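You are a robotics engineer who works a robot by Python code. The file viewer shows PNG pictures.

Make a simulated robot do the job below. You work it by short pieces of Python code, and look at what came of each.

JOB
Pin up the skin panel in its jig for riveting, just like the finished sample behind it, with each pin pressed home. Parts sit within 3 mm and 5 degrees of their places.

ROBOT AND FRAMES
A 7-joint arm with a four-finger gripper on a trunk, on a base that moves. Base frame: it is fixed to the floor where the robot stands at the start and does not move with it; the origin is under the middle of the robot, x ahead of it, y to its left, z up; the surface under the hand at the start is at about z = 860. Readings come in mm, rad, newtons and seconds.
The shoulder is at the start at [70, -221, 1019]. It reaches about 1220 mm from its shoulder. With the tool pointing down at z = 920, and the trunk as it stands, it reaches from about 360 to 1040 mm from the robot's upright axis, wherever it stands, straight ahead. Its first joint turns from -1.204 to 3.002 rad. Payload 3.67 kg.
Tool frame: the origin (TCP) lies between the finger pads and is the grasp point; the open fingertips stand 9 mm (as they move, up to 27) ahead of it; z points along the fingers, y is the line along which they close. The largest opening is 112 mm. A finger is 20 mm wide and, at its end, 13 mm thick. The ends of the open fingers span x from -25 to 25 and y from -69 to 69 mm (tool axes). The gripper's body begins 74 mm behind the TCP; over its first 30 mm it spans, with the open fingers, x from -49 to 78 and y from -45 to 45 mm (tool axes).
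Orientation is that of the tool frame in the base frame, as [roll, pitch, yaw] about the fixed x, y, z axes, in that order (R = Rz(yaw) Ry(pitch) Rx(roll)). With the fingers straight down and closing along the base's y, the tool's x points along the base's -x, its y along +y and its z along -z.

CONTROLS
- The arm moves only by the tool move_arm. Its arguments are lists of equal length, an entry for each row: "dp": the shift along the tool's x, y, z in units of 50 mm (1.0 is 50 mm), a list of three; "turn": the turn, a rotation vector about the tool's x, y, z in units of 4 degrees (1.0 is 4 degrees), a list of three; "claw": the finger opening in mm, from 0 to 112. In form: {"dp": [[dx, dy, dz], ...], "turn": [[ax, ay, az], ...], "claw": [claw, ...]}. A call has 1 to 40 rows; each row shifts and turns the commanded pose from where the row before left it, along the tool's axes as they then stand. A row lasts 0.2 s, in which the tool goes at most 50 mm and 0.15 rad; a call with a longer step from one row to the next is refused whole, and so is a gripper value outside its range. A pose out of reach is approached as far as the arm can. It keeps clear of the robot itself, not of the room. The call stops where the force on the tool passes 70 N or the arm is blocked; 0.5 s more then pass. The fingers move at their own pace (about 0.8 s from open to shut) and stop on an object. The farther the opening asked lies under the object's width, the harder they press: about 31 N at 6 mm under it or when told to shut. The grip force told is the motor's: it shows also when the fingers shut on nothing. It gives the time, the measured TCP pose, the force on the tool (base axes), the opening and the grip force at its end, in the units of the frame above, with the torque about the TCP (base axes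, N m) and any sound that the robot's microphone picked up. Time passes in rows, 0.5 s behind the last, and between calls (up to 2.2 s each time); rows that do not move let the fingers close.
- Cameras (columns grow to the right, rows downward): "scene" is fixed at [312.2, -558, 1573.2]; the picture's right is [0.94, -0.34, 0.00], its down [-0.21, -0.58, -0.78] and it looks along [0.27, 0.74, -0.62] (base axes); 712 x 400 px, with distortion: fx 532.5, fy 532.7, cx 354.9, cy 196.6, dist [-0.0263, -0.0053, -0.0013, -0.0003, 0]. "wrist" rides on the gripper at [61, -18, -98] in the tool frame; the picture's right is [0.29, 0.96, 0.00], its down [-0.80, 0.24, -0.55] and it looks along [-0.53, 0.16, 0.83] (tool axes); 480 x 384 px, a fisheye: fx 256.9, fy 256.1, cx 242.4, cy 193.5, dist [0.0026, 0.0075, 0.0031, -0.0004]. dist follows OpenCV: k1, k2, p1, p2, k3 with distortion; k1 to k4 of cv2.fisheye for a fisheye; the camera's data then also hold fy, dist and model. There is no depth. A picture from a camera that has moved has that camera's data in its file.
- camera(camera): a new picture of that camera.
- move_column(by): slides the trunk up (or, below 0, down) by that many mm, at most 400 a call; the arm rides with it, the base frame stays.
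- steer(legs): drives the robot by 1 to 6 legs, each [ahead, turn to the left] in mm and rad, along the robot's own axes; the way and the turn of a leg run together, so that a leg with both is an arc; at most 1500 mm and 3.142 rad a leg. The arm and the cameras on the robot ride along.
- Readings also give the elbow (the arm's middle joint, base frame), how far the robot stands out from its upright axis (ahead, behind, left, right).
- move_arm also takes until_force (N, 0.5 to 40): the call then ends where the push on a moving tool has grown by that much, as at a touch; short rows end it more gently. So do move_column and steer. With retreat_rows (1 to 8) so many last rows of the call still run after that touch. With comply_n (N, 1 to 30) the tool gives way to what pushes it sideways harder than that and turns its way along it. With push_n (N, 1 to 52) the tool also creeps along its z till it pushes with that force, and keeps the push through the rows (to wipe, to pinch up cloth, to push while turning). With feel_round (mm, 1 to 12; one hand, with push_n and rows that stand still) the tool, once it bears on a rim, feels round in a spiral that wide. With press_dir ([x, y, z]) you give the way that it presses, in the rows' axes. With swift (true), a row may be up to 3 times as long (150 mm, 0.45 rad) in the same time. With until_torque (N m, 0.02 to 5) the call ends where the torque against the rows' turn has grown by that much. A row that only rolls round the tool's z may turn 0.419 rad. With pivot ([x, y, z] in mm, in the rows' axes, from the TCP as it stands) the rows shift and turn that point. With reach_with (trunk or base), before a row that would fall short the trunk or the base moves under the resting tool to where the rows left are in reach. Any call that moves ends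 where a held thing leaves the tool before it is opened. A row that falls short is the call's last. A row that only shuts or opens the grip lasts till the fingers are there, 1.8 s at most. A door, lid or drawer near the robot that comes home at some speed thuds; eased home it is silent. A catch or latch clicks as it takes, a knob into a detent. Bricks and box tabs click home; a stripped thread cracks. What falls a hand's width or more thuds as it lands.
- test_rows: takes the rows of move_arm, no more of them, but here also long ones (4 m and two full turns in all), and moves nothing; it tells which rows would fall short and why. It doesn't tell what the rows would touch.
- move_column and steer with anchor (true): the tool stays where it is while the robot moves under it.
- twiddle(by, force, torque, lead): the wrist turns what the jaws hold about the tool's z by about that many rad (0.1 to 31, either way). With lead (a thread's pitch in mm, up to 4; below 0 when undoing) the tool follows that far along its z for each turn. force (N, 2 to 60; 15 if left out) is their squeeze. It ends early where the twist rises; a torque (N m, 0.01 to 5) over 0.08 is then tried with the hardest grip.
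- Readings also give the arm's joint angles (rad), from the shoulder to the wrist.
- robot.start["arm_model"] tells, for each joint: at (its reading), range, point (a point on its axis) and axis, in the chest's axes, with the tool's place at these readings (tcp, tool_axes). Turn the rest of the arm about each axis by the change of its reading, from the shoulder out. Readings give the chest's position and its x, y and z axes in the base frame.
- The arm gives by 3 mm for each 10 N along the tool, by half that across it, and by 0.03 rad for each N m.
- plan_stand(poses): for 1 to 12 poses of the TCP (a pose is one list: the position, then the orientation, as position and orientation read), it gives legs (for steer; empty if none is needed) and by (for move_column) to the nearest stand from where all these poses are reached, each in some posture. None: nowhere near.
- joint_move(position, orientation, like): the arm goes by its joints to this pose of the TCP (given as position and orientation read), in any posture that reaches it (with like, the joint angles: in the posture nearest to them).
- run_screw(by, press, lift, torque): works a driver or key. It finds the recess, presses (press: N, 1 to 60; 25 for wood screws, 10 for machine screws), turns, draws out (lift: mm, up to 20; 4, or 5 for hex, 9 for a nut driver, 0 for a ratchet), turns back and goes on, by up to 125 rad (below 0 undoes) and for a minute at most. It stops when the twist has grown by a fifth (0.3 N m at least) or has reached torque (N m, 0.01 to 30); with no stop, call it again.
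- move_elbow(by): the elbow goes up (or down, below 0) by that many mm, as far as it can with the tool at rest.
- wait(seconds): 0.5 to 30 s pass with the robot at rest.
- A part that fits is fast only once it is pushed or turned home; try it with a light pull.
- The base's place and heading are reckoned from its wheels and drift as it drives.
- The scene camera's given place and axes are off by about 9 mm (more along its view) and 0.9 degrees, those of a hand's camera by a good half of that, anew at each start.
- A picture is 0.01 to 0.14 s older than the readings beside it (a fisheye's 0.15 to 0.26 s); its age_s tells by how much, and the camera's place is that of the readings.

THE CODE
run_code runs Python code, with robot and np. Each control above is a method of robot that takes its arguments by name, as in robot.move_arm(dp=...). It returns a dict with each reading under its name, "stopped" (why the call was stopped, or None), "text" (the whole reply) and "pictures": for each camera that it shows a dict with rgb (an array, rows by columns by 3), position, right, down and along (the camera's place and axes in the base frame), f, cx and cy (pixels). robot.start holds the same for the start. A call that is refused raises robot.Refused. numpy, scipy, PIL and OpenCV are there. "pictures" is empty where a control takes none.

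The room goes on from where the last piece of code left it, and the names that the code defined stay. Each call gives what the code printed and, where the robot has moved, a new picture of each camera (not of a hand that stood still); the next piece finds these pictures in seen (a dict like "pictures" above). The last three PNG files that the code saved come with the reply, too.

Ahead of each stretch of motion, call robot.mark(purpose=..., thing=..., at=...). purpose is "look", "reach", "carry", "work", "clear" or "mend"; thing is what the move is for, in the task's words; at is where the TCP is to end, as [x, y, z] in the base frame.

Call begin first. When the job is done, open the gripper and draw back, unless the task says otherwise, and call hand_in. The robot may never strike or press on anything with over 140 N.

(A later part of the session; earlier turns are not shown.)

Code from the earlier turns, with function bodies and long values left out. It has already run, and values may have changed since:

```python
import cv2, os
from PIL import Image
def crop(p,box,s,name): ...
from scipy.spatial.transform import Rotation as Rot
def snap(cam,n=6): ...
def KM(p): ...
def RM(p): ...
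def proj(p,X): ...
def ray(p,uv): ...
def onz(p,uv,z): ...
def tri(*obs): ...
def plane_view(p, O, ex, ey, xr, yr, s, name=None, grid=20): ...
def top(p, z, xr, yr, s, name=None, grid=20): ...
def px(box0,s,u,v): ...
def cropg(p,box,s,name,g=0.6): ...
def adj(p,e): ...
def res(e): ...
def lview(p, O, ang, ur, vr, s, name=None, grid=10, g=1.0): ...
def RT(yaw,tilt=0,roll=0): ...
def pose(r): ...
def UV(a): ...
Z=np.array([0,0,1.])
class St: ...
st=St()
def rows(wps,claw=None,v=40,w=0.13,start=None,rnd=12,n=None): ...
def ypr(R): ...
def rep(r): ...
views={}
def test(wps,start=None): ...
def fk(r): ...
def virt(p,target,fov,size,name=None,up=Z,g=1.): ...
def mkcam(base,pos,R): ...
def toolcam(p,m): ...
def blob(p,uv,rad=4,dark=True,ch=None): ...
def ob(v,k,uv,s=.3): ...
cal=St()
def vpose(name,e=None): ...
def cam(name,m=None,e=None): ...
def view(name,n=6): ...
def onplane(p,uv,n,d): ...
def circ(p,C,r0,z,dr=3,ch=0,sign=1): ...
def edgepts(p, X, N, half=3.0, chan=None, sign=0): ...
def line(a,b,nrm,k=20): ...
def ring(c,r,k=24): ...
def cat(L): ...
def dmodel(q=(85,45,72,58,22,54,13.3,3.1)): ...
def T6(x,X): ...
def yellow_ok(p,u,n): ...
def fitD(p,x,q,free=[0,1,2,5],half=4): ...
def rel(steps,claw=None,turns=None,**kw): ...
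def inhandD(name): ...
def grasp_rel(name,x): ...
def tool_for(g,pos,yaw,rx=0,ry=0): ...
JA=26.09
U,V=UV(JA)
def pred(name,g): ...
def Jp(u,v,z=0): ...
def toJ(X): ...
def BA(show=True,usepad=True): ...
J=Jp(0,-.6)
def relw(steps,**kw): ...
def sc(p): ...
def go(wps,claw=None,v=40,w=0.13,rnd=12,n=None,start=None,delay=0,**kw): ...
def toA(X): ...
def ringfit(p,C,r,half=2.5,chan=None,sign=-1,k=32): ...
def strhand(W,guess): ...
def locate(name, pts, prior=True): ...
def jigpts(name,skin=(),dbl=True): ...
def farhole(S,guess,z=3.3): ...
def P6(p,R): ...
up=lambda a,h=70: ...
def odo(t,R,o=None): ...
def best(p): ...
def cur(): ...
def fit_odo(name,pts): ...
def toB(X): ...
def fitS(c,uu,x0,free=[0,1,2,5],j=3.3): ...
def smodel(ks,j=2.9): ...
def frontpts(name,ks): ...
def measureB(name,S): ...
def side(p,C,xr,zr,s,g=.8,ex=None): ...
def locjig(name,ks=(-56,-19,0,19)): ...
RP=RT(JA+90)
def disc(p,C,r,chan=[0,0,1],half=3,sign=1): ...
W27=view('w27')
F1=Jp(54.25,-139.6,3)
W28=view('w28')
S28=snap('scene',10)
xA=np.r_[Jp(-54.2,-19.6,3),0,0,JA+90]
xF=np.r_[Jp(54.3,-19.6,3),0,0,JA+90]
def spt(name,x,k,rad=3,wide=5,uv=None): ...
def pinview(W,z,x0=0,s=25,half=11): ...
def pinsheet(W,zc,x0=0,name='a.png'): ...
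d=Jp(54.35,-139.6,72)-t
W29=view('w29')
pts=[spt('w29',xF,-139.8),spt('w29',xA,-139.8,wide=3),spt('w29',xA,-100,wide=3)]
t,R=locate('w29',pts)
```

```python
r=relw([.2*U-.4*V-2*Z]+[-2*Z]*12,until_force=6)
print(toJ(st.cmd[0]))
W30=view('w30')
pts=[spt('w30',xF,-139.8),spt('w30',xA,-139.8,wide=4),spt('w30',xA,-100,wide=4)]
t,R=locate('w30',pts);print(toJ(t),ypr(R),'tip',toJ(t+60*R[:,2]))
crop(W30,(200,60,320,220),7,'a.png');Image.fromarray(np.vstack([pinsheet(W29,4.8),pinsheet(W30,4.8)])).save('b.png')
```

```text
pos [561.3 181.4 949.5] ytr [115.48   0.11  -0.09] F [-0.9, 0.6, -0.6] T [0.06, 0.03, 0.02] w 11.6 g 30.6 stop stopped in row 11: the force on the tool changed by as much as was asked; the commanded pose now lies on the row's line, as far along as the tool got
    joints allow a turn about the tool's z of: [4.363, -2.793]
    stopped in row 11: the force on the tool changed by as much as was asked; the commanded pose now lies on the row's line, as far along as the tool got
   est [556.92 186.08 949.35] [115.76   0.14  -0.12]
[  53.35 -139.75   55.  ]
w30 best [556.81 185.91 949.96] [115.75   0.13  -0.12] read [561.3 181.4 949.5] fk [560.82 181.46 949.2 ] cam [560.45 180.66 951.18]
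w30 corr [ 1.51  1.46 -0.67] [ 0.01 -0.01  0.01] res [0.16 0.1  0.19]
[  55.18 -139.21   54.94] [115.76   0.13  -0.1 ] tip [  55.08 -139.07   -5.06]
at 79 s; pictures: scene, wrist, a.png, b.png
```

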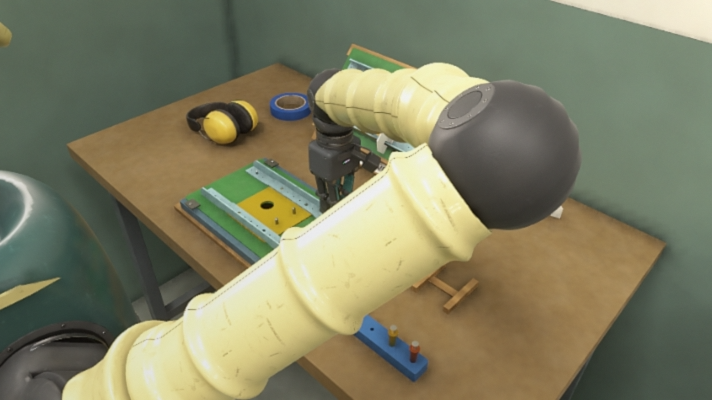

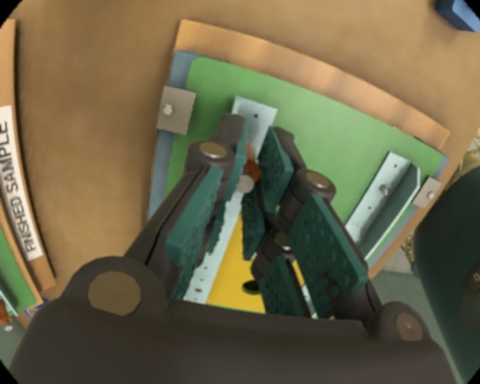

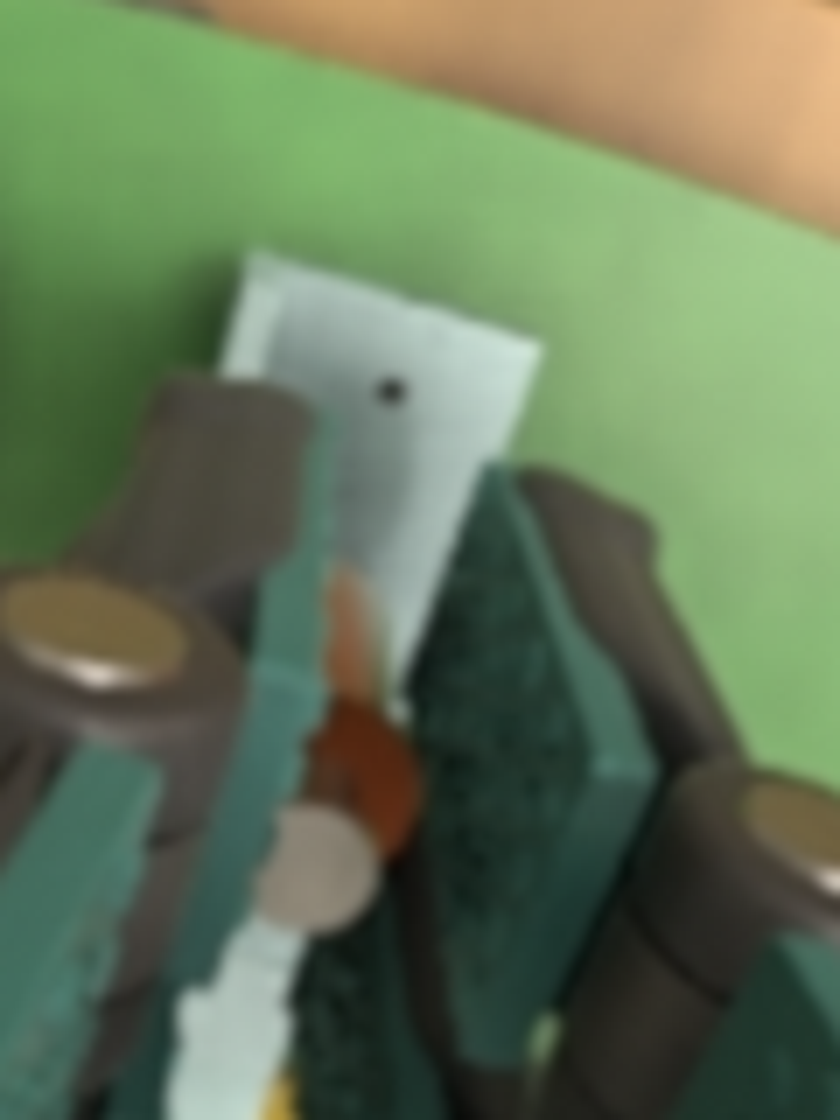

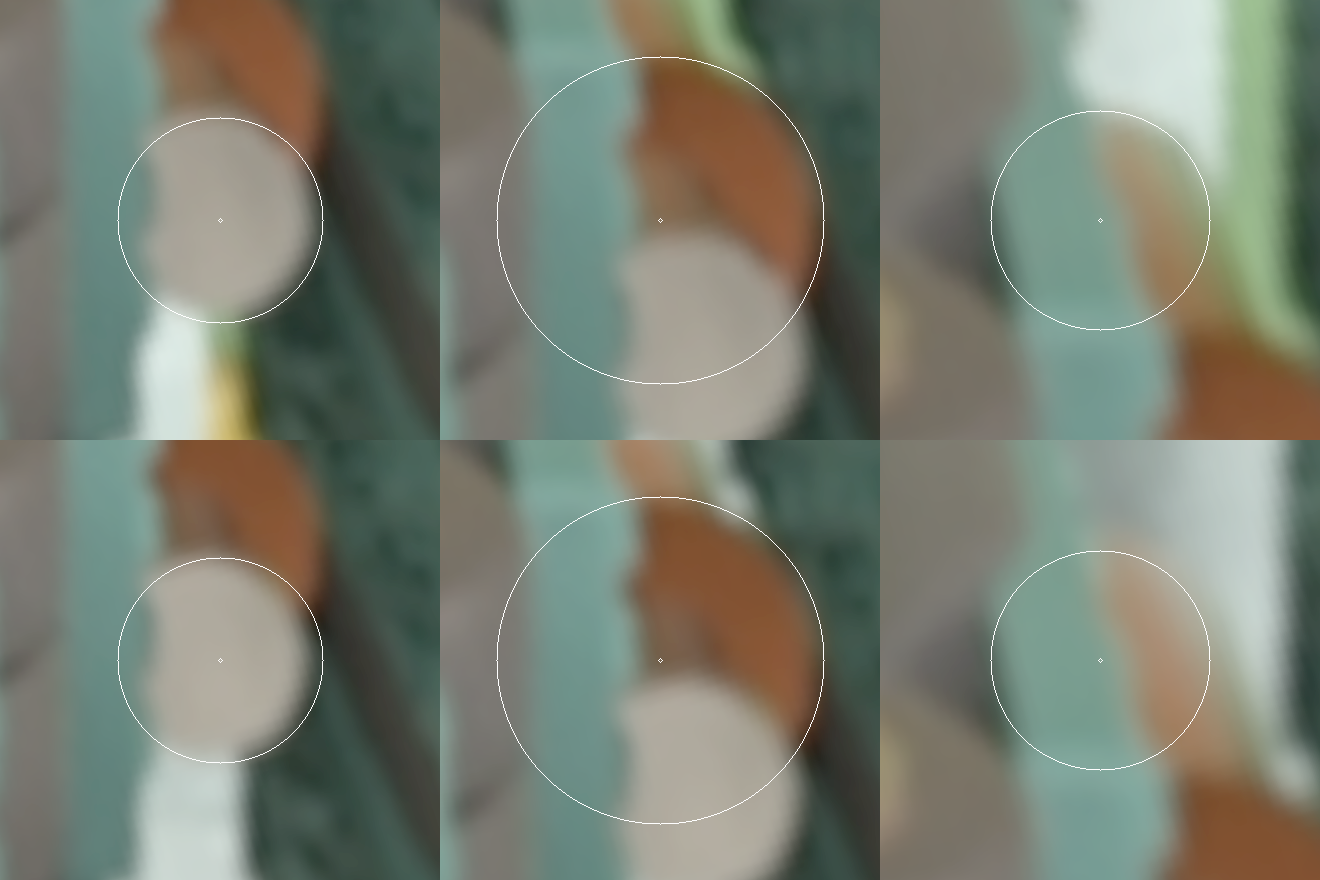

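```python
robot.mark(purpose='work',thing='first copper pin',at=(F1+45.5*Z).tolist())
r=relw([-.5*U-.5*V-.5*Z]+[-1.5*Z]*8,until_force=22)
print(toJ(st.cmd[0]))
W31=view('w31')
pts=[spt('w31',xF,-139.8),spt('w31',xA,-139.8,wide=4),spt('w31',xA,-100,wide=4)]
t,R=locate('w31',pts);print(toJ(t),ypr(R),'tip',toJ(t+50*R[:,2]))
crop(W31,(200,60,320,220),7,'a.png');Image.fromarray(np.vstack([pinsheet(W30,4.8),pinsheet(W31,4.8)])).save('b.png')
```

```text
pos [560.8 181.3 945. ] ytr [115.37   0.4   -0.03] F [-2.3, -0.4, 13.8] T [0.0, 0.1, 0.0] w 11.6 g 30.8 stop None
    joints allow a turn about the tool's z of: [4.363, -2.793]
    heard: snap
   est [556.65 184.92 944.3 ] [115.68   0.33  -0.02]
[  52.6  -140.67   49.95]
w31 best [556.61 184.9  944.24] [115.67   0.29  -0.01] read [560.8 181.3 945. ] fk [560.77 179.25 943.6 ] cam [560.37 179.94 944.11]
w31 corr [ 1.1   1.33 -0.11] [ 0.   -0.01  0.03] res [0.31 0.1  0.41]
[  54.13 -139.96   49.78] [115.69   0.29  -0.  ] tip [  54.13 -139.71   -0.22]
at 81 s; pictures: scene, wrist, a.png, b.png
```

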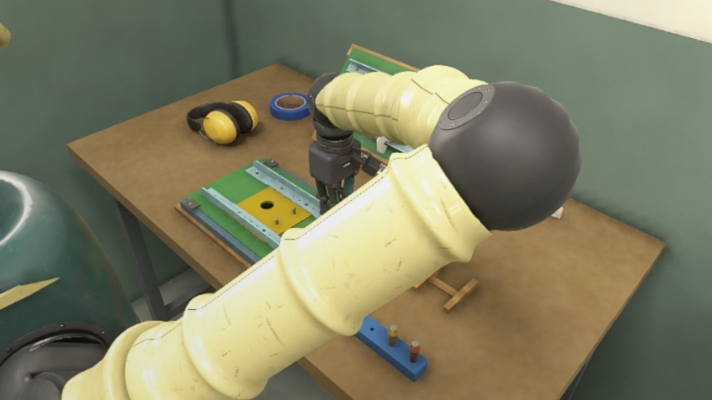

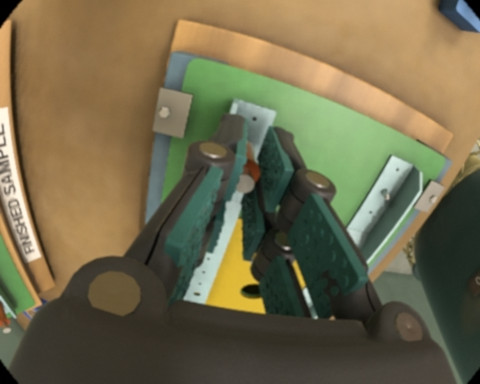

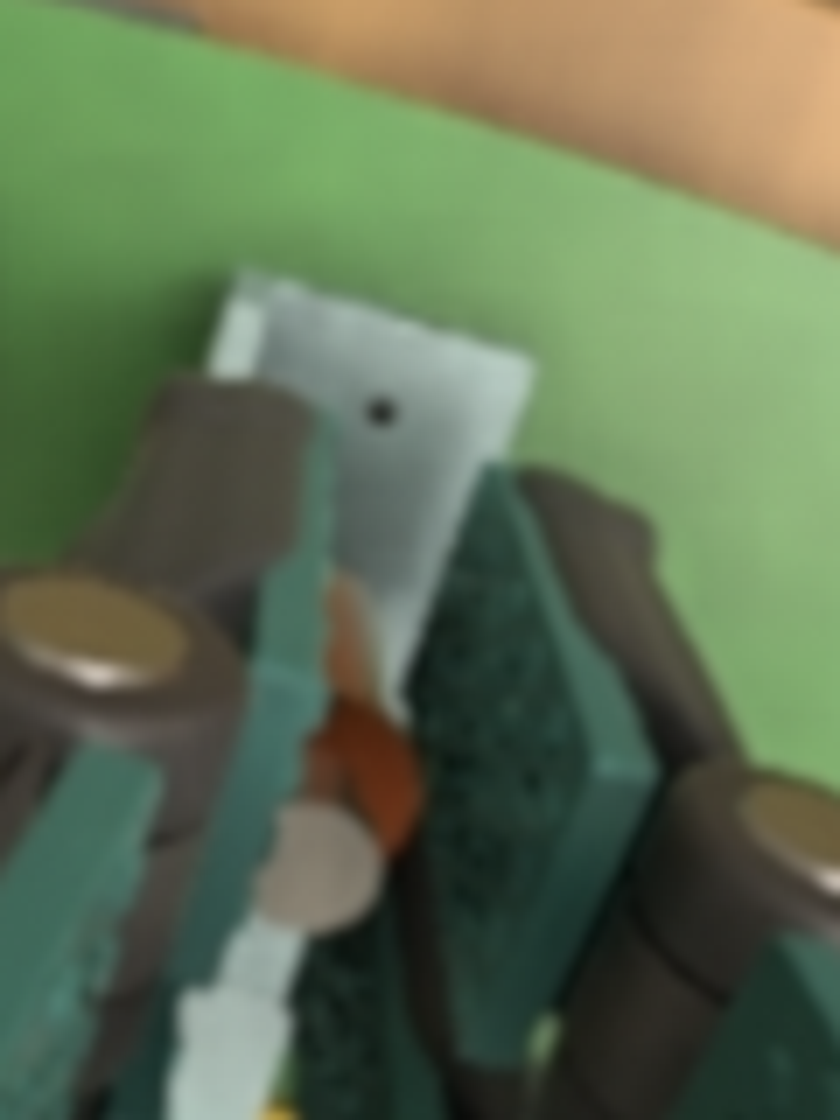

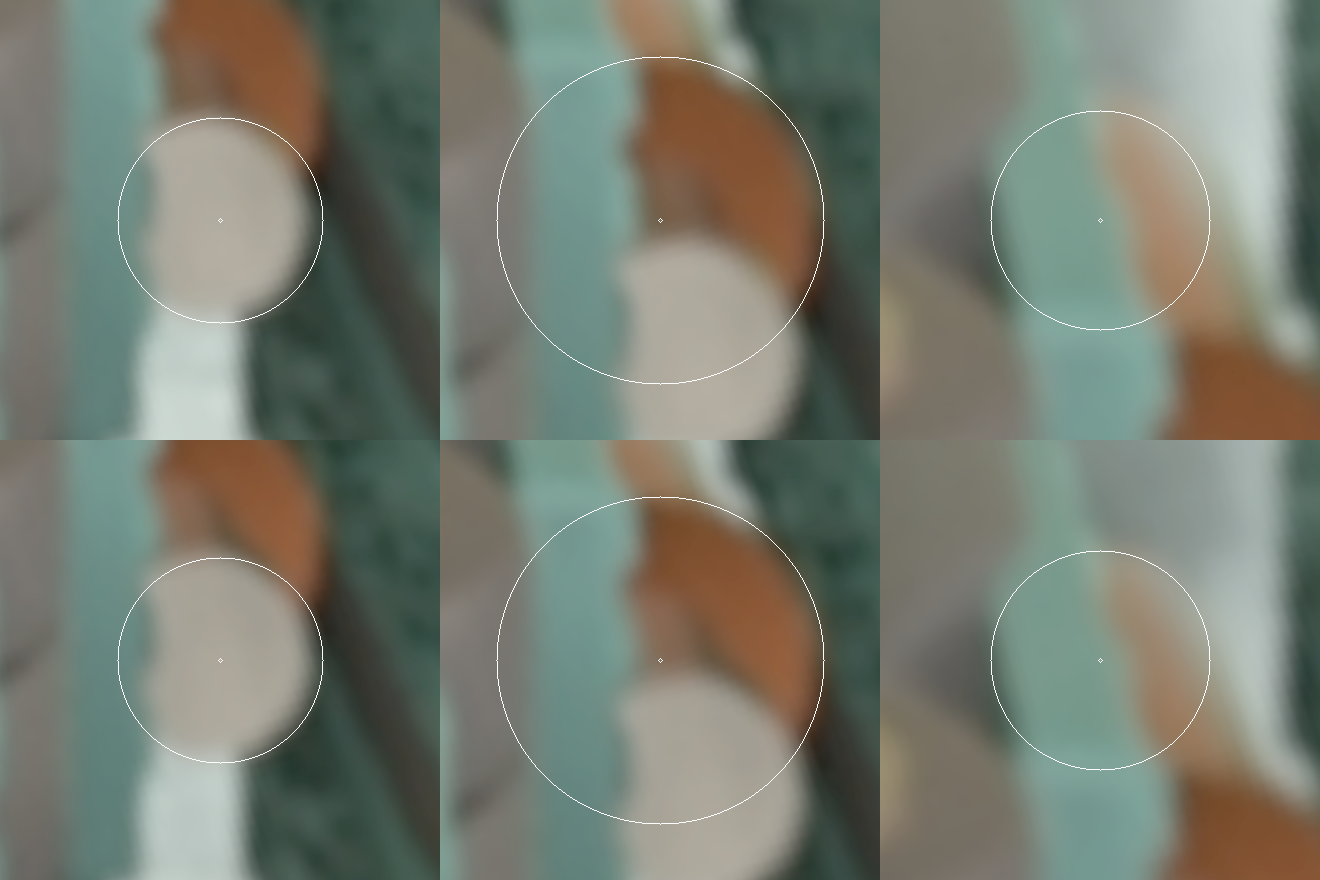

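```python
r=relw([3*Z,3*Z,2.5*Z,0*Z,0*Z]);print(toJ(st.cmd[0]))
```

```text
pos [561.  181.6 945. ] ytr [115.43   0.06  -0.44] F [-3.2, -0.8, -7.4] T [-0.03, 0.1, 0.01] w 11.6 g 30.5 stop None
    mean force: [-2.59, -0.59, -7.65]
    joints allow a turn about the tool's z of: [4.363, -2.793]
   est [556.67 185.33 944.16] [115.77   0.04  -0.4 ]
[  52.8  -140.31   49.81]
at 83 s; pictures: scene, wrist
```

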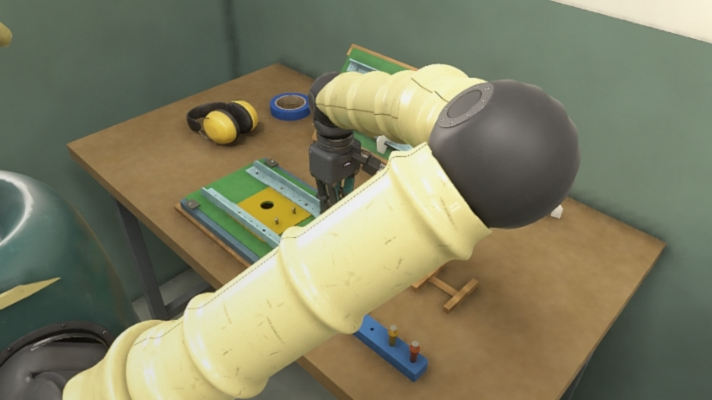

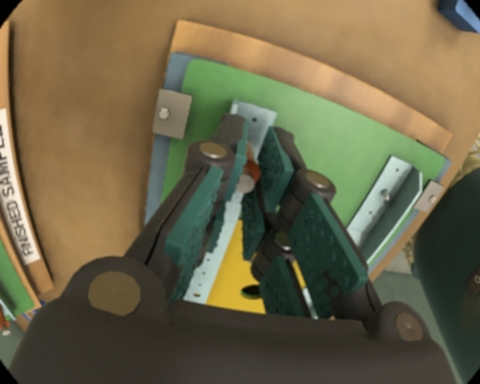

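```python
def conv(X,old):
    Q=Rot.from_euler('z',old[2],degrees=True).as_matrix();return odo(Q.T@(np.array(X)-[old[0],old[1],0]),np.eye(3))[0]
st.odo=st.odo+[1.2,1.4,0];old=[.07,1.39,.64]
pinpos={'pin4':conv([574.7,-129.2,922.5],old),'pin3':conv([556.1,-91.7,922.5],old),'pin1':conv([519.4,-17.4,922.5],old)}
robot.mark(purpose='clear',thing='first copper pin',at=(F1+85*Z).tolist())
r=rel([[0,0,0]],claw=26)
t,R=st.cmd
GP=np.r_[pinpos['pin4'][:2],928.8]
robot.mark(purpose='reach',thing='second copper pin',at=GP.tolist())
r=go([(t+42*Z,RP),(GP+38*Z,RP)],v=35,rnd=8)
W32=view('w32');S32=snap('scene');crop(S32,(160,140,440,390),4,'a.png')
c=cam('w32');t,R=vpose('w32');C,rr,e=disc(c,pinpos['pin4'],5.15,half=5);C,rr,e=disc(c,C,5.15,half=2.5);print(C,rr,e,'tool',R.T@(C-t))
crop(W32,(160,60,340,260),5,'b.png')
```

```text
pos [560.8 181.4 945.3] ytr [115.43   0.06  -0.44] F [-0.2, -0.4, 0.2] T [-0.03, 0.0, -0.02] w 26.1 g 0.1 stop None
    mean force: [-0.28, -0.11, 0.08]
    joints allow a turn about the tool's z of: [4.363, -2.793]
   est [557.52 186.84 944.42] [115.78   0.11  -0.42]
pos [ 573.4 -138.3  969. ] ytr [115.83  -0.11   0.66] F [0.1, 0.1, 0.6] T [0.03, -0.02, 0.04] w 26.1 g 0.0 stop None
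    joints allow a turn about the tool's z of: [3.665, -2.269]
   rows 13 est [ 572.34 -132.52  969.23] [116.23  -0.13   0.6 ] minus aim [ 0.16 -1.65  2.43] [ 0.15 -0.6   0.14] elbow [423.6, -596.7, 1165.7] q [2.658, 1.265, 0.803, 2.335, -1.18, -1.588, -0.695]
w32 best [ 572.76 -132.6   969.24] [116.24  -0.14   0.62] read [ 573.4 -138.3  969. ] fk [ 573.18 -139.    969.46] cam [ 574.27 -139.16  969.26]
[ 569.78 -132.35  922.5 ] 7.445149229364607 0.9561651017941735 tool [-1.66  3.07 46.71]
at 87 s; pictures: scene, wrist, a.png, b.png
```

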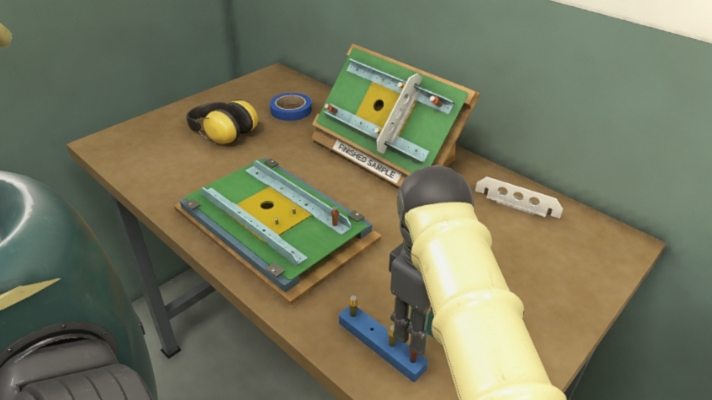

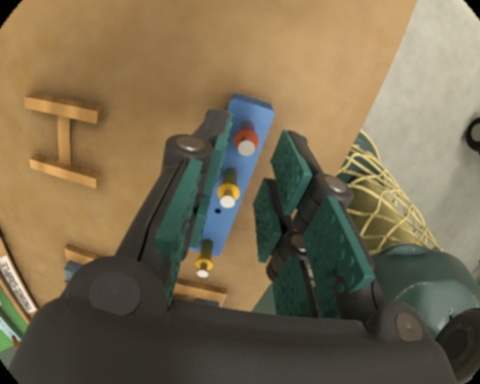

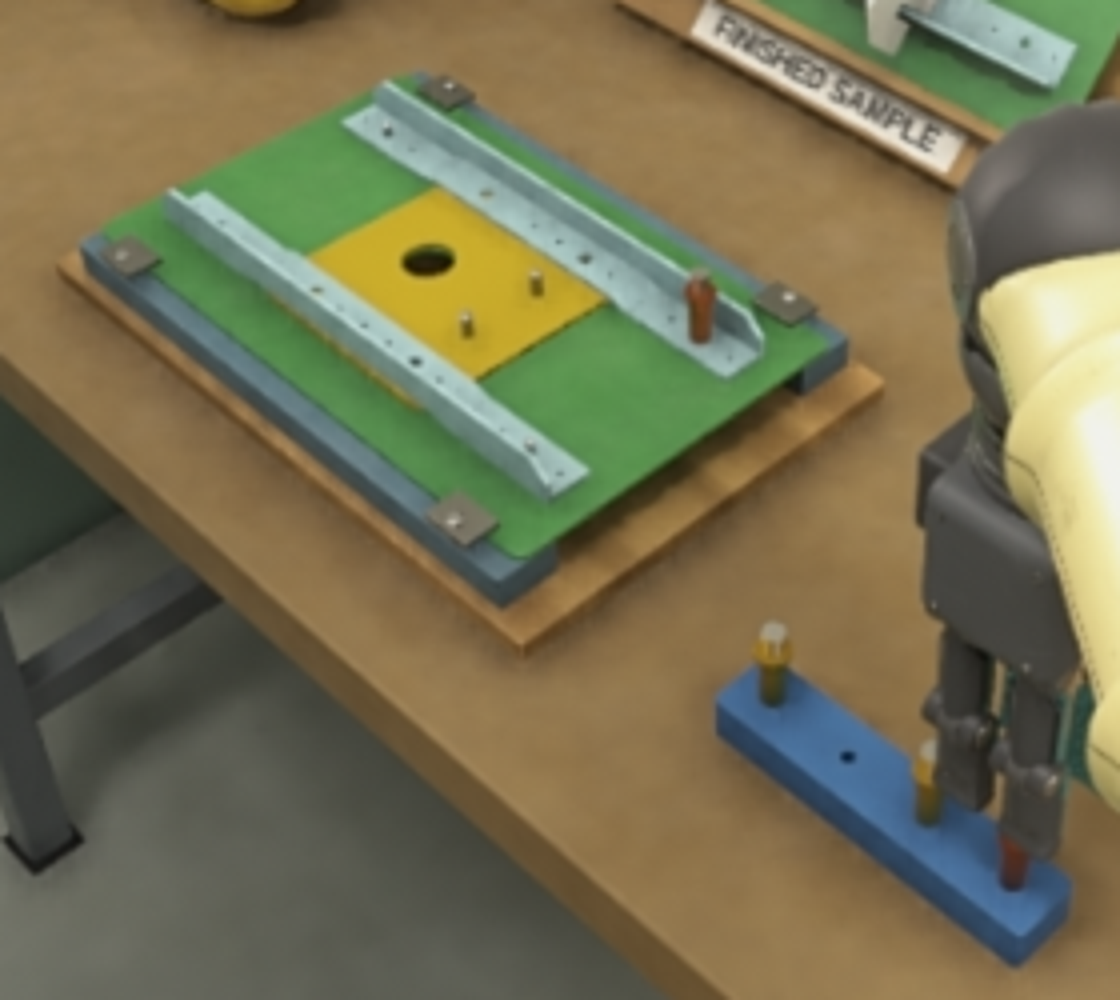

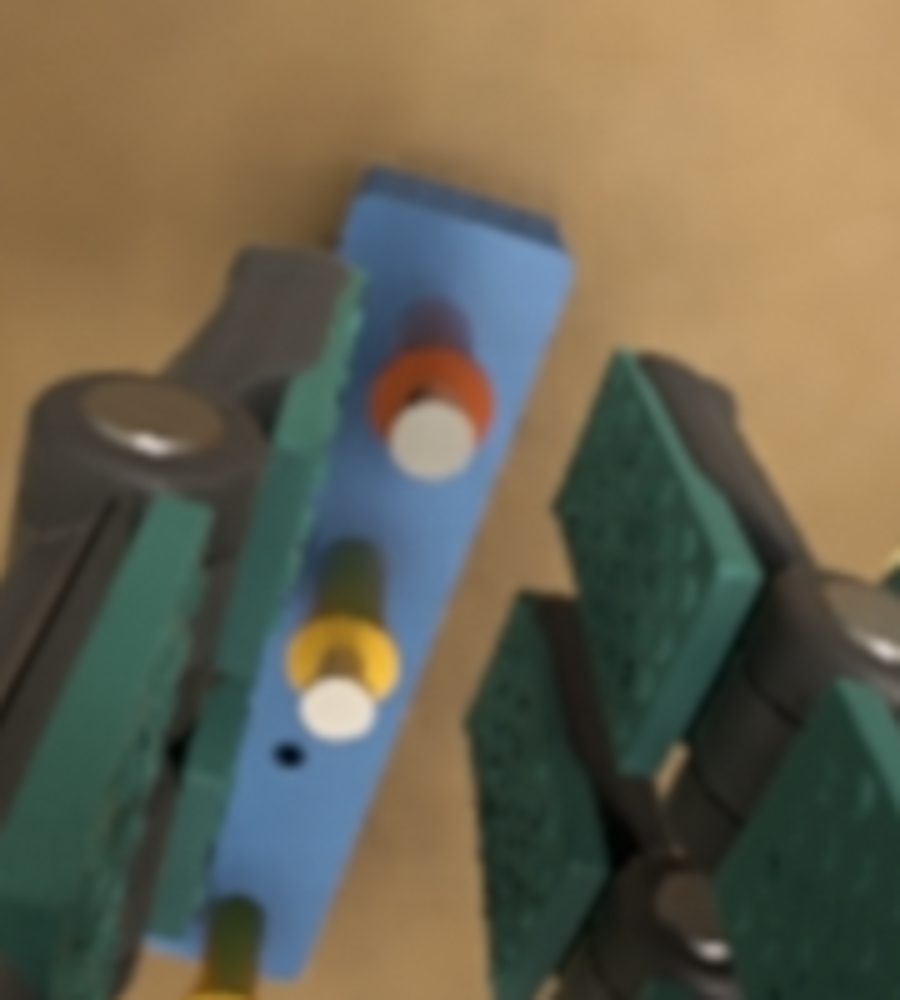

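```python
def capfit(name,uv,z=922.5,chan=[0,1,0]):
    c=cam(name);t,R=vpose(name);C,rr,e=disc(c,onz(c,uv,z),5.15,chan,2);print('cap',C,rr,e,'tool',R.T@(C-t));return C
C=capfit('w32',px((160,60),5,432,439));C3=capfit('w32',px((160,60),5,337,708),chan=[.3,.2,.5]);print(np.linalg.norm(C-C3))
t,R=vpose('w32')
# the first pin ended in the groove when its cap, taken at z=922.5, lay on the axis
d=np.r_[C[:2],928.8]-t-.3*V
print(R.T@d)
r=relw([d*[.5,.5,.15],d*[.5,.5,.35],d*[0,0,.35],d*[0,0,.15]],turns=[[-.2,-.05,0],[-.2,-.05,0],[0,0,0],[0,0,0]])
W33=view('w33');C=capfit('w33',proj(toolcam(W33,cal.m),[-.5,0,6.5]))
Image.fromarray(pinsheet(W33,5.5)).save('a.png')
```

```text
cap [ 572.56 -133.28  922.5 ] 5.149616429114351 0.08796358298026588 tool [ 0.41  0.99 46.73]
cap [554.25 -95.22 922.5 ] 5.125129090912432 0.1141623118610805 tool [-41.83   0.59  46.64]
42.236285902487985
[ 0.72  0.92 40.44]
pos [ 572.2 -140.3  927.1] ytr [115.94   0.06   0.09] F [0.1, -0.8, -0.5] T [0.0, 0.02, 0.0] w 26.1 g 0.0 stop None
    joints allow a turn about the tool's z of: [3.665, -2.269]
   est [ 570.43 -133.85  927.7 ] [116.32   0.1    0.04]
w33 best [ 570.58 -133.76  927.86] [116.3    0.09   0.08] read [ 572.2 -140.3  927.1] fk [ 570.56 -139.64  928.31] cam [ 571.53 -139.97  928.17]
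cap [ 571.22 -133.44  922.5 ] 5.594371343038563 1.234211270173685 tool [ 0.   -0.71  5.36]
at 88 s; pictures: scene, wrist, a.png
```

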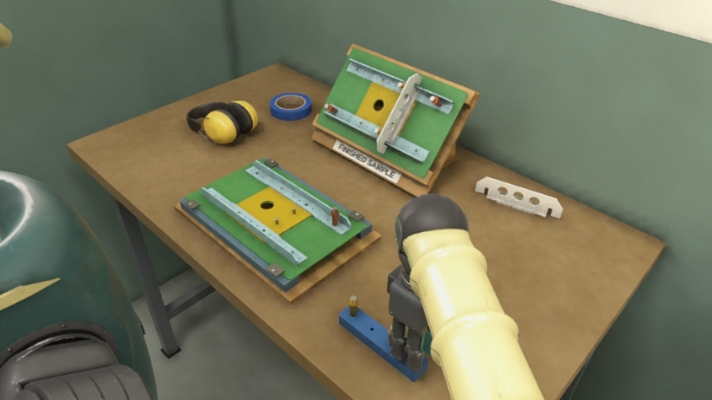

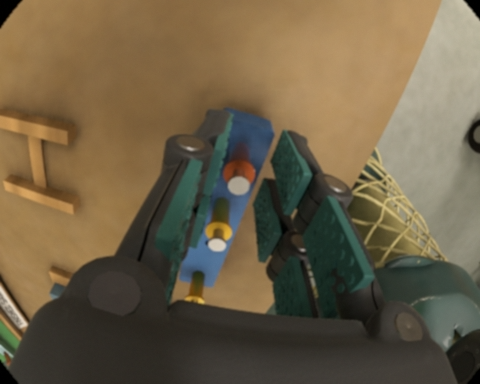

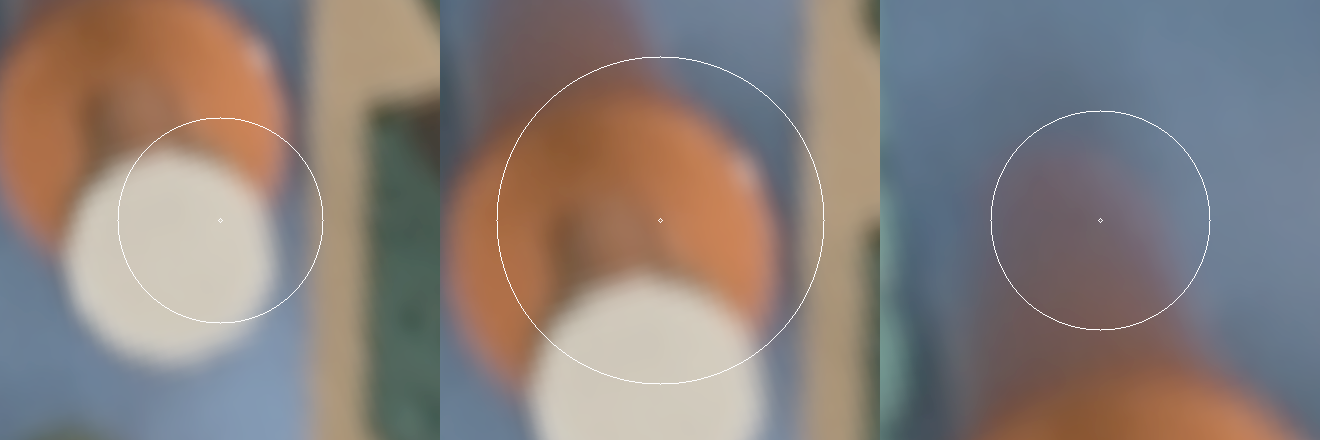

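```python
r=rel([[-1.4,-1.9,-.8]])
W34=view('w34')
def captool(W,z,x0=0,y0=0,chan=[0,1,0]):
    tc=toolcam(W,cal.m);best_=None
    for dx in(-2,0,2):
        for dy in(-2,0,2):
            C,rr,e=disc(tc,[x0+dx,y0+dy,z],5.15,chan,4);sc_=e+abs(rr-5.15)
            if best_ is None or sc_<best_[0]: best_=(sc_,C,rr,e)
    print('cap in tool',best_[1:]);return best_[1]
C=captool(W34,vpose('w34')[0][2]-922.5)
if np.hypot(C[0]+.3,C[1])<1.0:
    r=rel([[0,0,0]],claw=0);W35=view('w35');Image.fromarray(np.vstack([pinsheet(W29,4.8),pinsheet(W35,4.8)])).save('a.png')
```

```text
pos [ 573.5 -137.3  928.9] ytr [115.94   0.06   0.09] F [-0.5, 0.3, 0.3] T [-0.02, -0.01, -0.01] w 26.1 g 0.0 stop None
    joints allow a turn about the tool's z of: [3.665, -2.269]
   est [ 572.48 -131.04  929.5 ] [116.24   0.07   0.15]
w34 best [ 572.36 -130.83  929.55] [116.23   0.08   0.13] read [ 573.5 -137.3  928.9] fk [ 573.39 -137.05  930.1 ] cam [ 572.78 -136.8   929.64]
cap in tool (array([-1.39, -1.  ,  7.05]), np.float64(5.192145148912212), np.float64(0.04744089855282478))
at 88 s; pictures: scene, wrist
```

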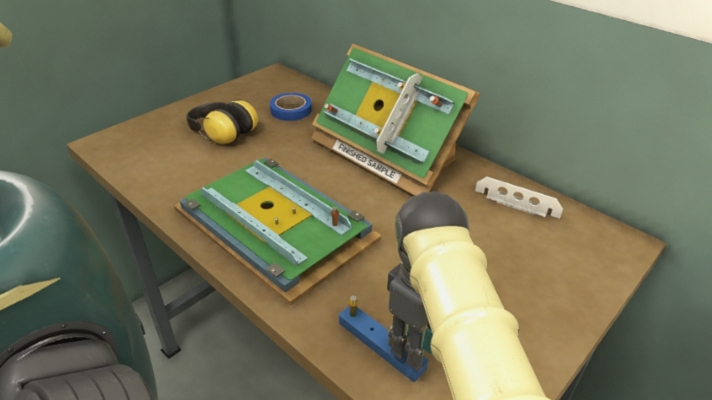

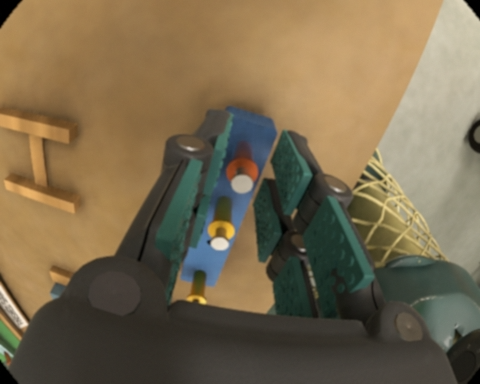

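```python
r=rel([[-.2,-1.0,0],[0,0,0]],claw=[26,0]);W35=view('w35')
t,R=st.cmd;zg=t[2]
N1=Jp(-54.2,100.4,3)
robot.mark(purpose='carry',thing='second copper pin',at=(N1+47*Z).tolist())
if 10<r['width']<14:
    r=go([(t+78*Z,RP),(N1+100*Z-25*V,RP),(N1+70*Z,RP)],v=35,rnd=9)
W36=view('w36');S36=snap('scene',10);crop(W36,(0,0,480,384),3,'a.png');crop(S36,(170,130,260,220),11,'b.png')
Image.fromarray(np.vstack([pinsheet(W29,4.8),pinsheet(W35,4.8),pinsheet(W36,4.8)])).save('c.png')
```

```text
pos [ 573.9 -137.5  928.5] ytr [115.94   0.17   0.09] F [-0.7, -0.5, 1.0] T [-0.03, 0.01, -0.01] w 11.7 g 31.0 stop None
    joints allow a turn about the tool's z of: [3.665, -2.269]
   est [ 572.64 -131.03  929.27] [116.29   0.15   0.1 ]
w35 best [ 572.99 -130.66  929.72] [116.25   0.16   0.1 ] read [ 573.9 -137.5  928.5] fk [ 573.31 -136.82  930.03] cam [ 574.35 -136.32  930.63]
pos [359.9 350.1 965.1] ytr [115.37  -0.11  -0.21] F [-0.3, 0.6, 0.2] T [-0.01, -0.01, 0.0] w 11.7 g 30.4 stop None
    joints allow a turn about the tool's z of: [2.618, -3.142]
   rows 20 est [355.92 355.31 965.38] [115.77  -0.09  -0.18] minus aim [ 1.2   0.85 -1.97] [-0.16  0.12 -0.32] elbow [483.1, -62.1, 1399.5] q [2.416, 0.091, 1.189, 2.012, -0.82, -1.066, -0.096]
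w36 best [355.9  355.35 965.84] [115.75  -0.09  -0.16] read [359.9 350.1 965.1] fk [359.91 350.92 965.66] cam [359.55 350.39 966.75]
at 94 s; pictures: scene, wrist, a.png, b.png, c.png
```

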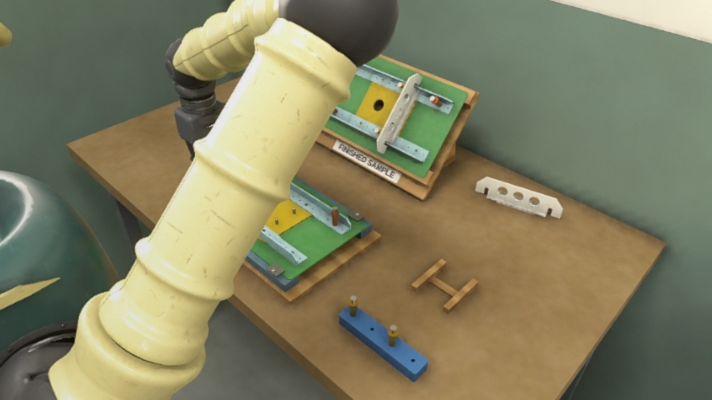

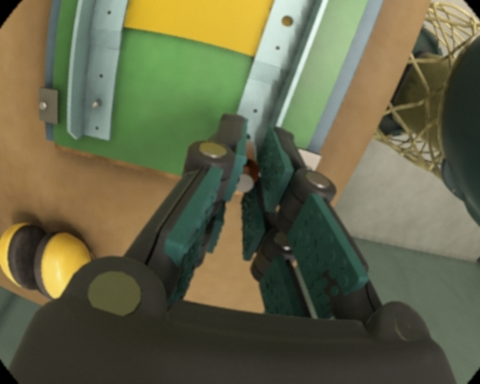

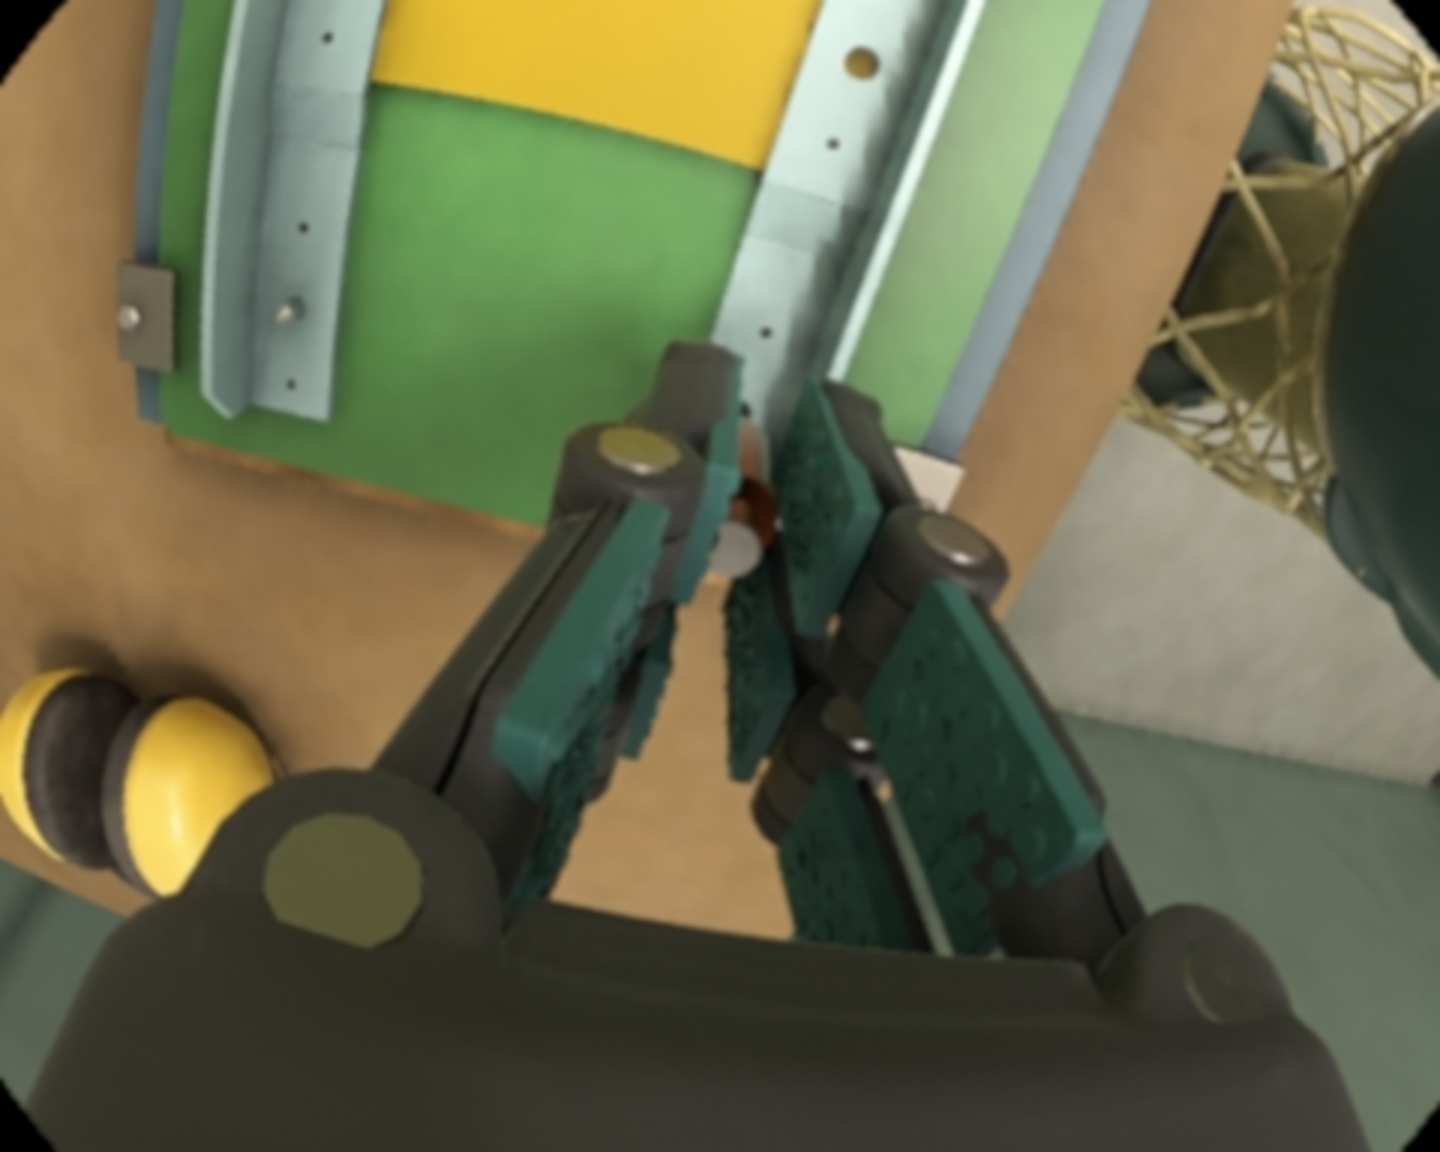

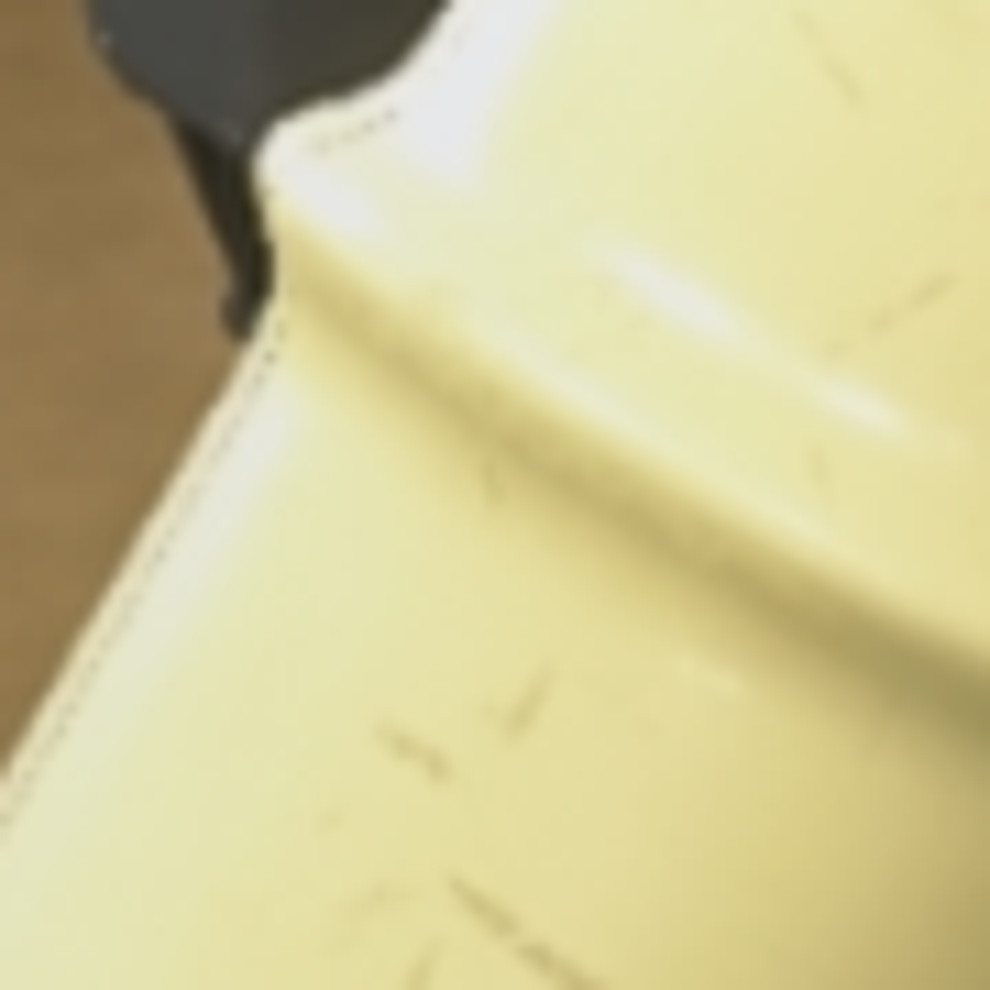

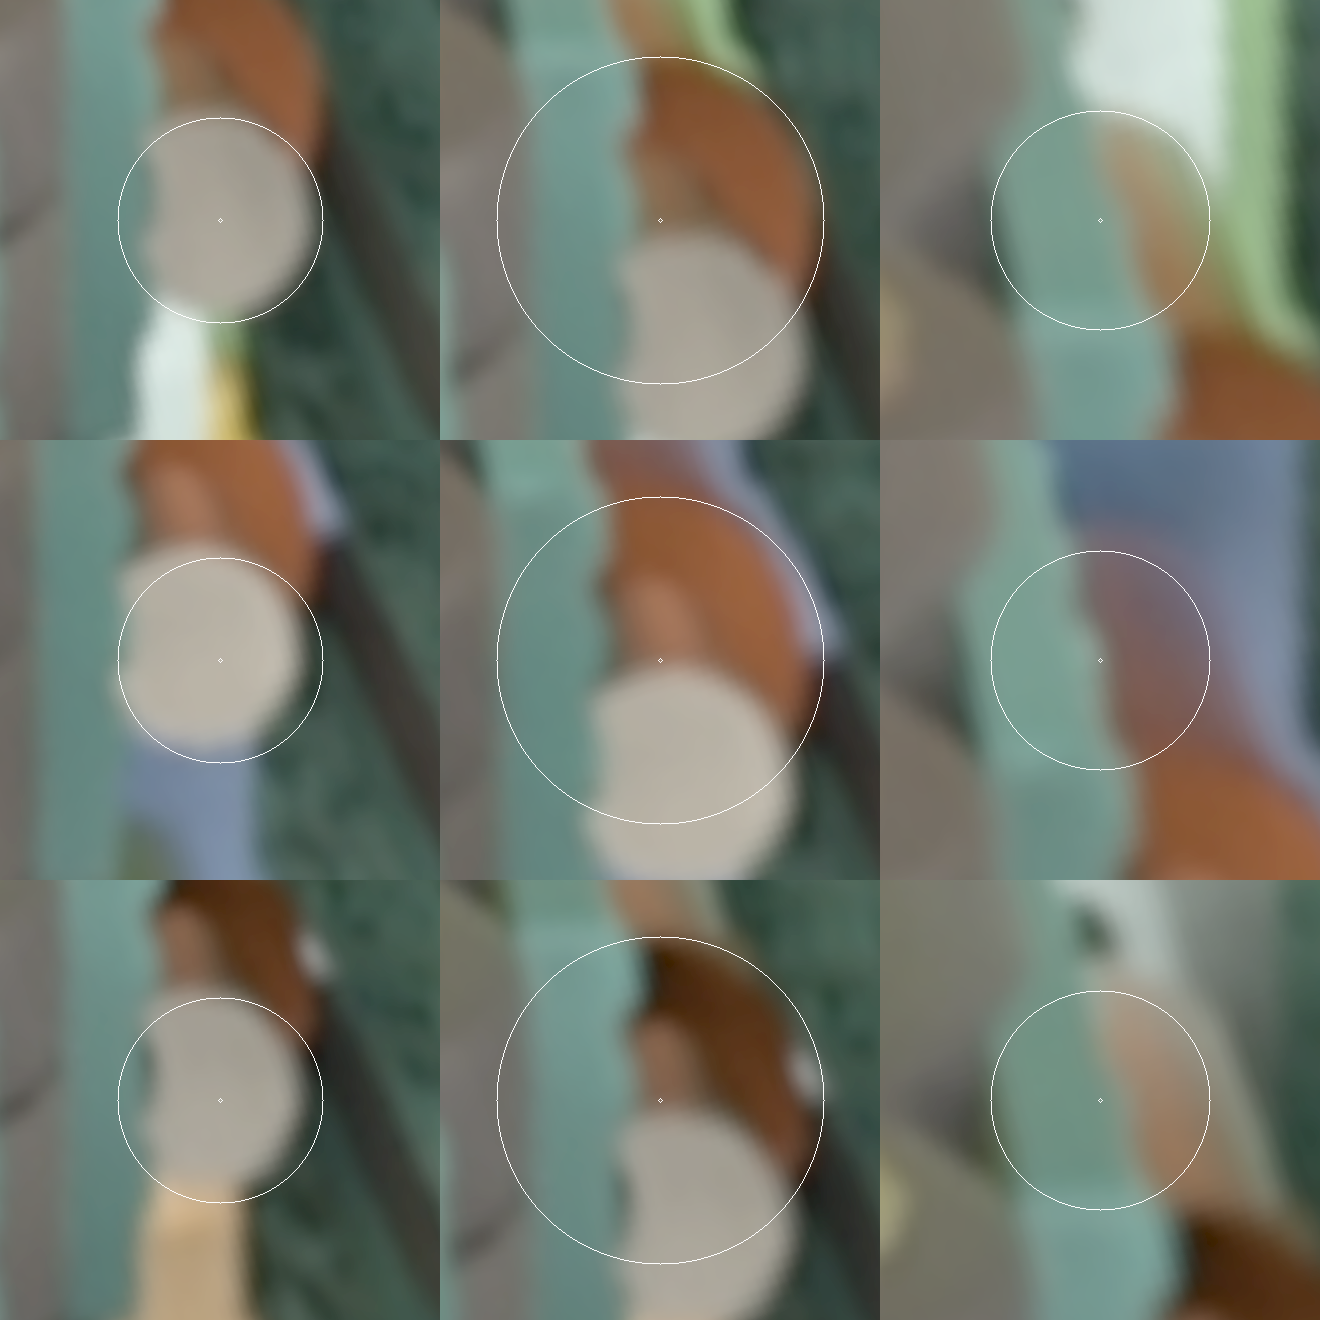

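```python
def locN1(name):
    pts=[spt(name,xA,100),spt(name,xA,56),spt(name,xF,100),spt(name,xF,139.8,wide=4)]
    t,R=locate(name,pts);print(toJ(t),ypr(R));return t,R
t,R=locN1('w36');tip=t+R@[.4,1.0,59];print('tip',toJ(tip))
d=(N1-tip)*[1,1,0];print(toJ(J+d))
r=relw([d*.8-1.5*Z,-2.5*Z,-2.5*Z])
W37=view('w37');t,R=locN1('w37');tip=t+R@[.4,1.0,59];print('tip',toJ(tip))
```

```text
w36 corr [ 0.54 -0.8  -1.1 ] [-0.01  0.01  0.04] res [0.23 0.72 0.22 0.35]
[-52.61  99.73  70.39] [115.79  -0.1   -0.17]
tip [-53.79  99.23  11.39]
[-0.41  1.17  0.  ]
pos [361.5 352.5 956.9] ytr [115.37  -0.11  -0.21] F [0.2, -0.6, 0.1] T [0.02, -0.01, 0.02] w 11.7 g 30.9 stop None
    joints allow a turn about the tool's z of: [2.618, -3.142]
   est [357.4  356.79 957.05] [115.75  -0.14  -0.22]
w37 best [357.41 356.91 957.53] [115.74  -0.15  -0.19] read [361.5 352.5 956.9] fk [361.29 351.47 957.19] cam [361.14 352.09 958.51]
w37 corr [-0.64 -0.56 -0.01] [-0.01  0.01  0.04] res [0.24 0.71 0.24 0.34]
[-51.52 101.2   63.17] [115.79  -0.15  -0.2 ]
tip [-52.73 100.65   4.17]
at 94 s; pictures: scene, wrist
```

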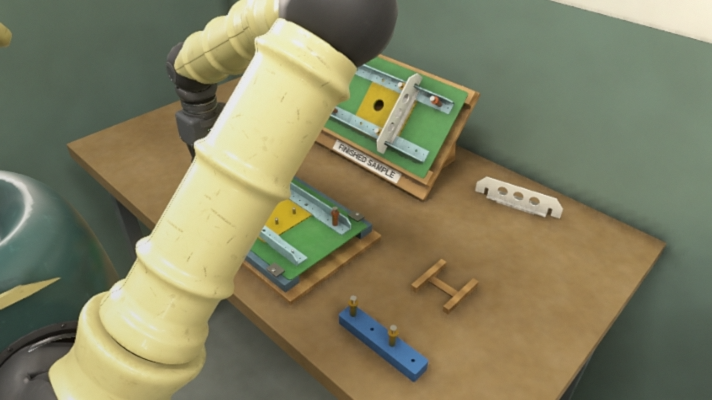

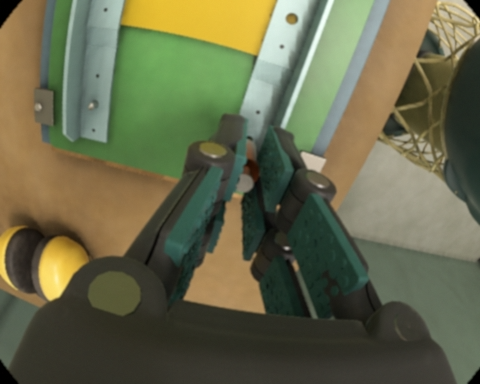

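```python
r=relw([-1.4*U-.2*V-.3*Z]+[-1.5*Z]*7,until_force=6)
W38=view('w38');t,R=locN1('w38');tip=t+R@[.4,1.0,59];print('tip',toJ(tip))
Image.fromarray(np.vstack([pinsheet(W37,5.5),pinsheet(W38,5.5)])).save('c.png')
```

```text
pos [360.2 350.6 951. ] ytr [115.37  -0.11  -0.21] F [-0.3, -0.1, -0.2] T [0.06, 0.02, 0.03] w 11.7 g 30.7 stop stopped in row 8: the force on the tool changed by as much as was asked; the commanded pose now lies on the row's line, as far along as the tool got
    joints allow a turn about the tool's z of: [2.618, -3.142]
    stopped in row 8: the force on the tool changed by as much as was asked; the commanded pose now lies on the row's line, as far along as the tool got
   est [356.13 355.82 950.94] [115.77  -0.06  -0.18]
w38 best [356.21 356.03 951.22] [115.78  -0.07  -0.18] read [360.2 350.6 951. ] fk [360.04 351.46 950.89] cam [360.08 351.39 951.78]
w38 corr [-0.88 -0.94 -0.51] [-0.01  0.01  0.05] res [0.27 0.38 0.48 0.29]
[-53.37 100.7   56.37] [115.83  -0.07  -0.19]
tip [-54.56 100.23  -2.63]
at 97 s; pictures: scene, wrist, c.png
```

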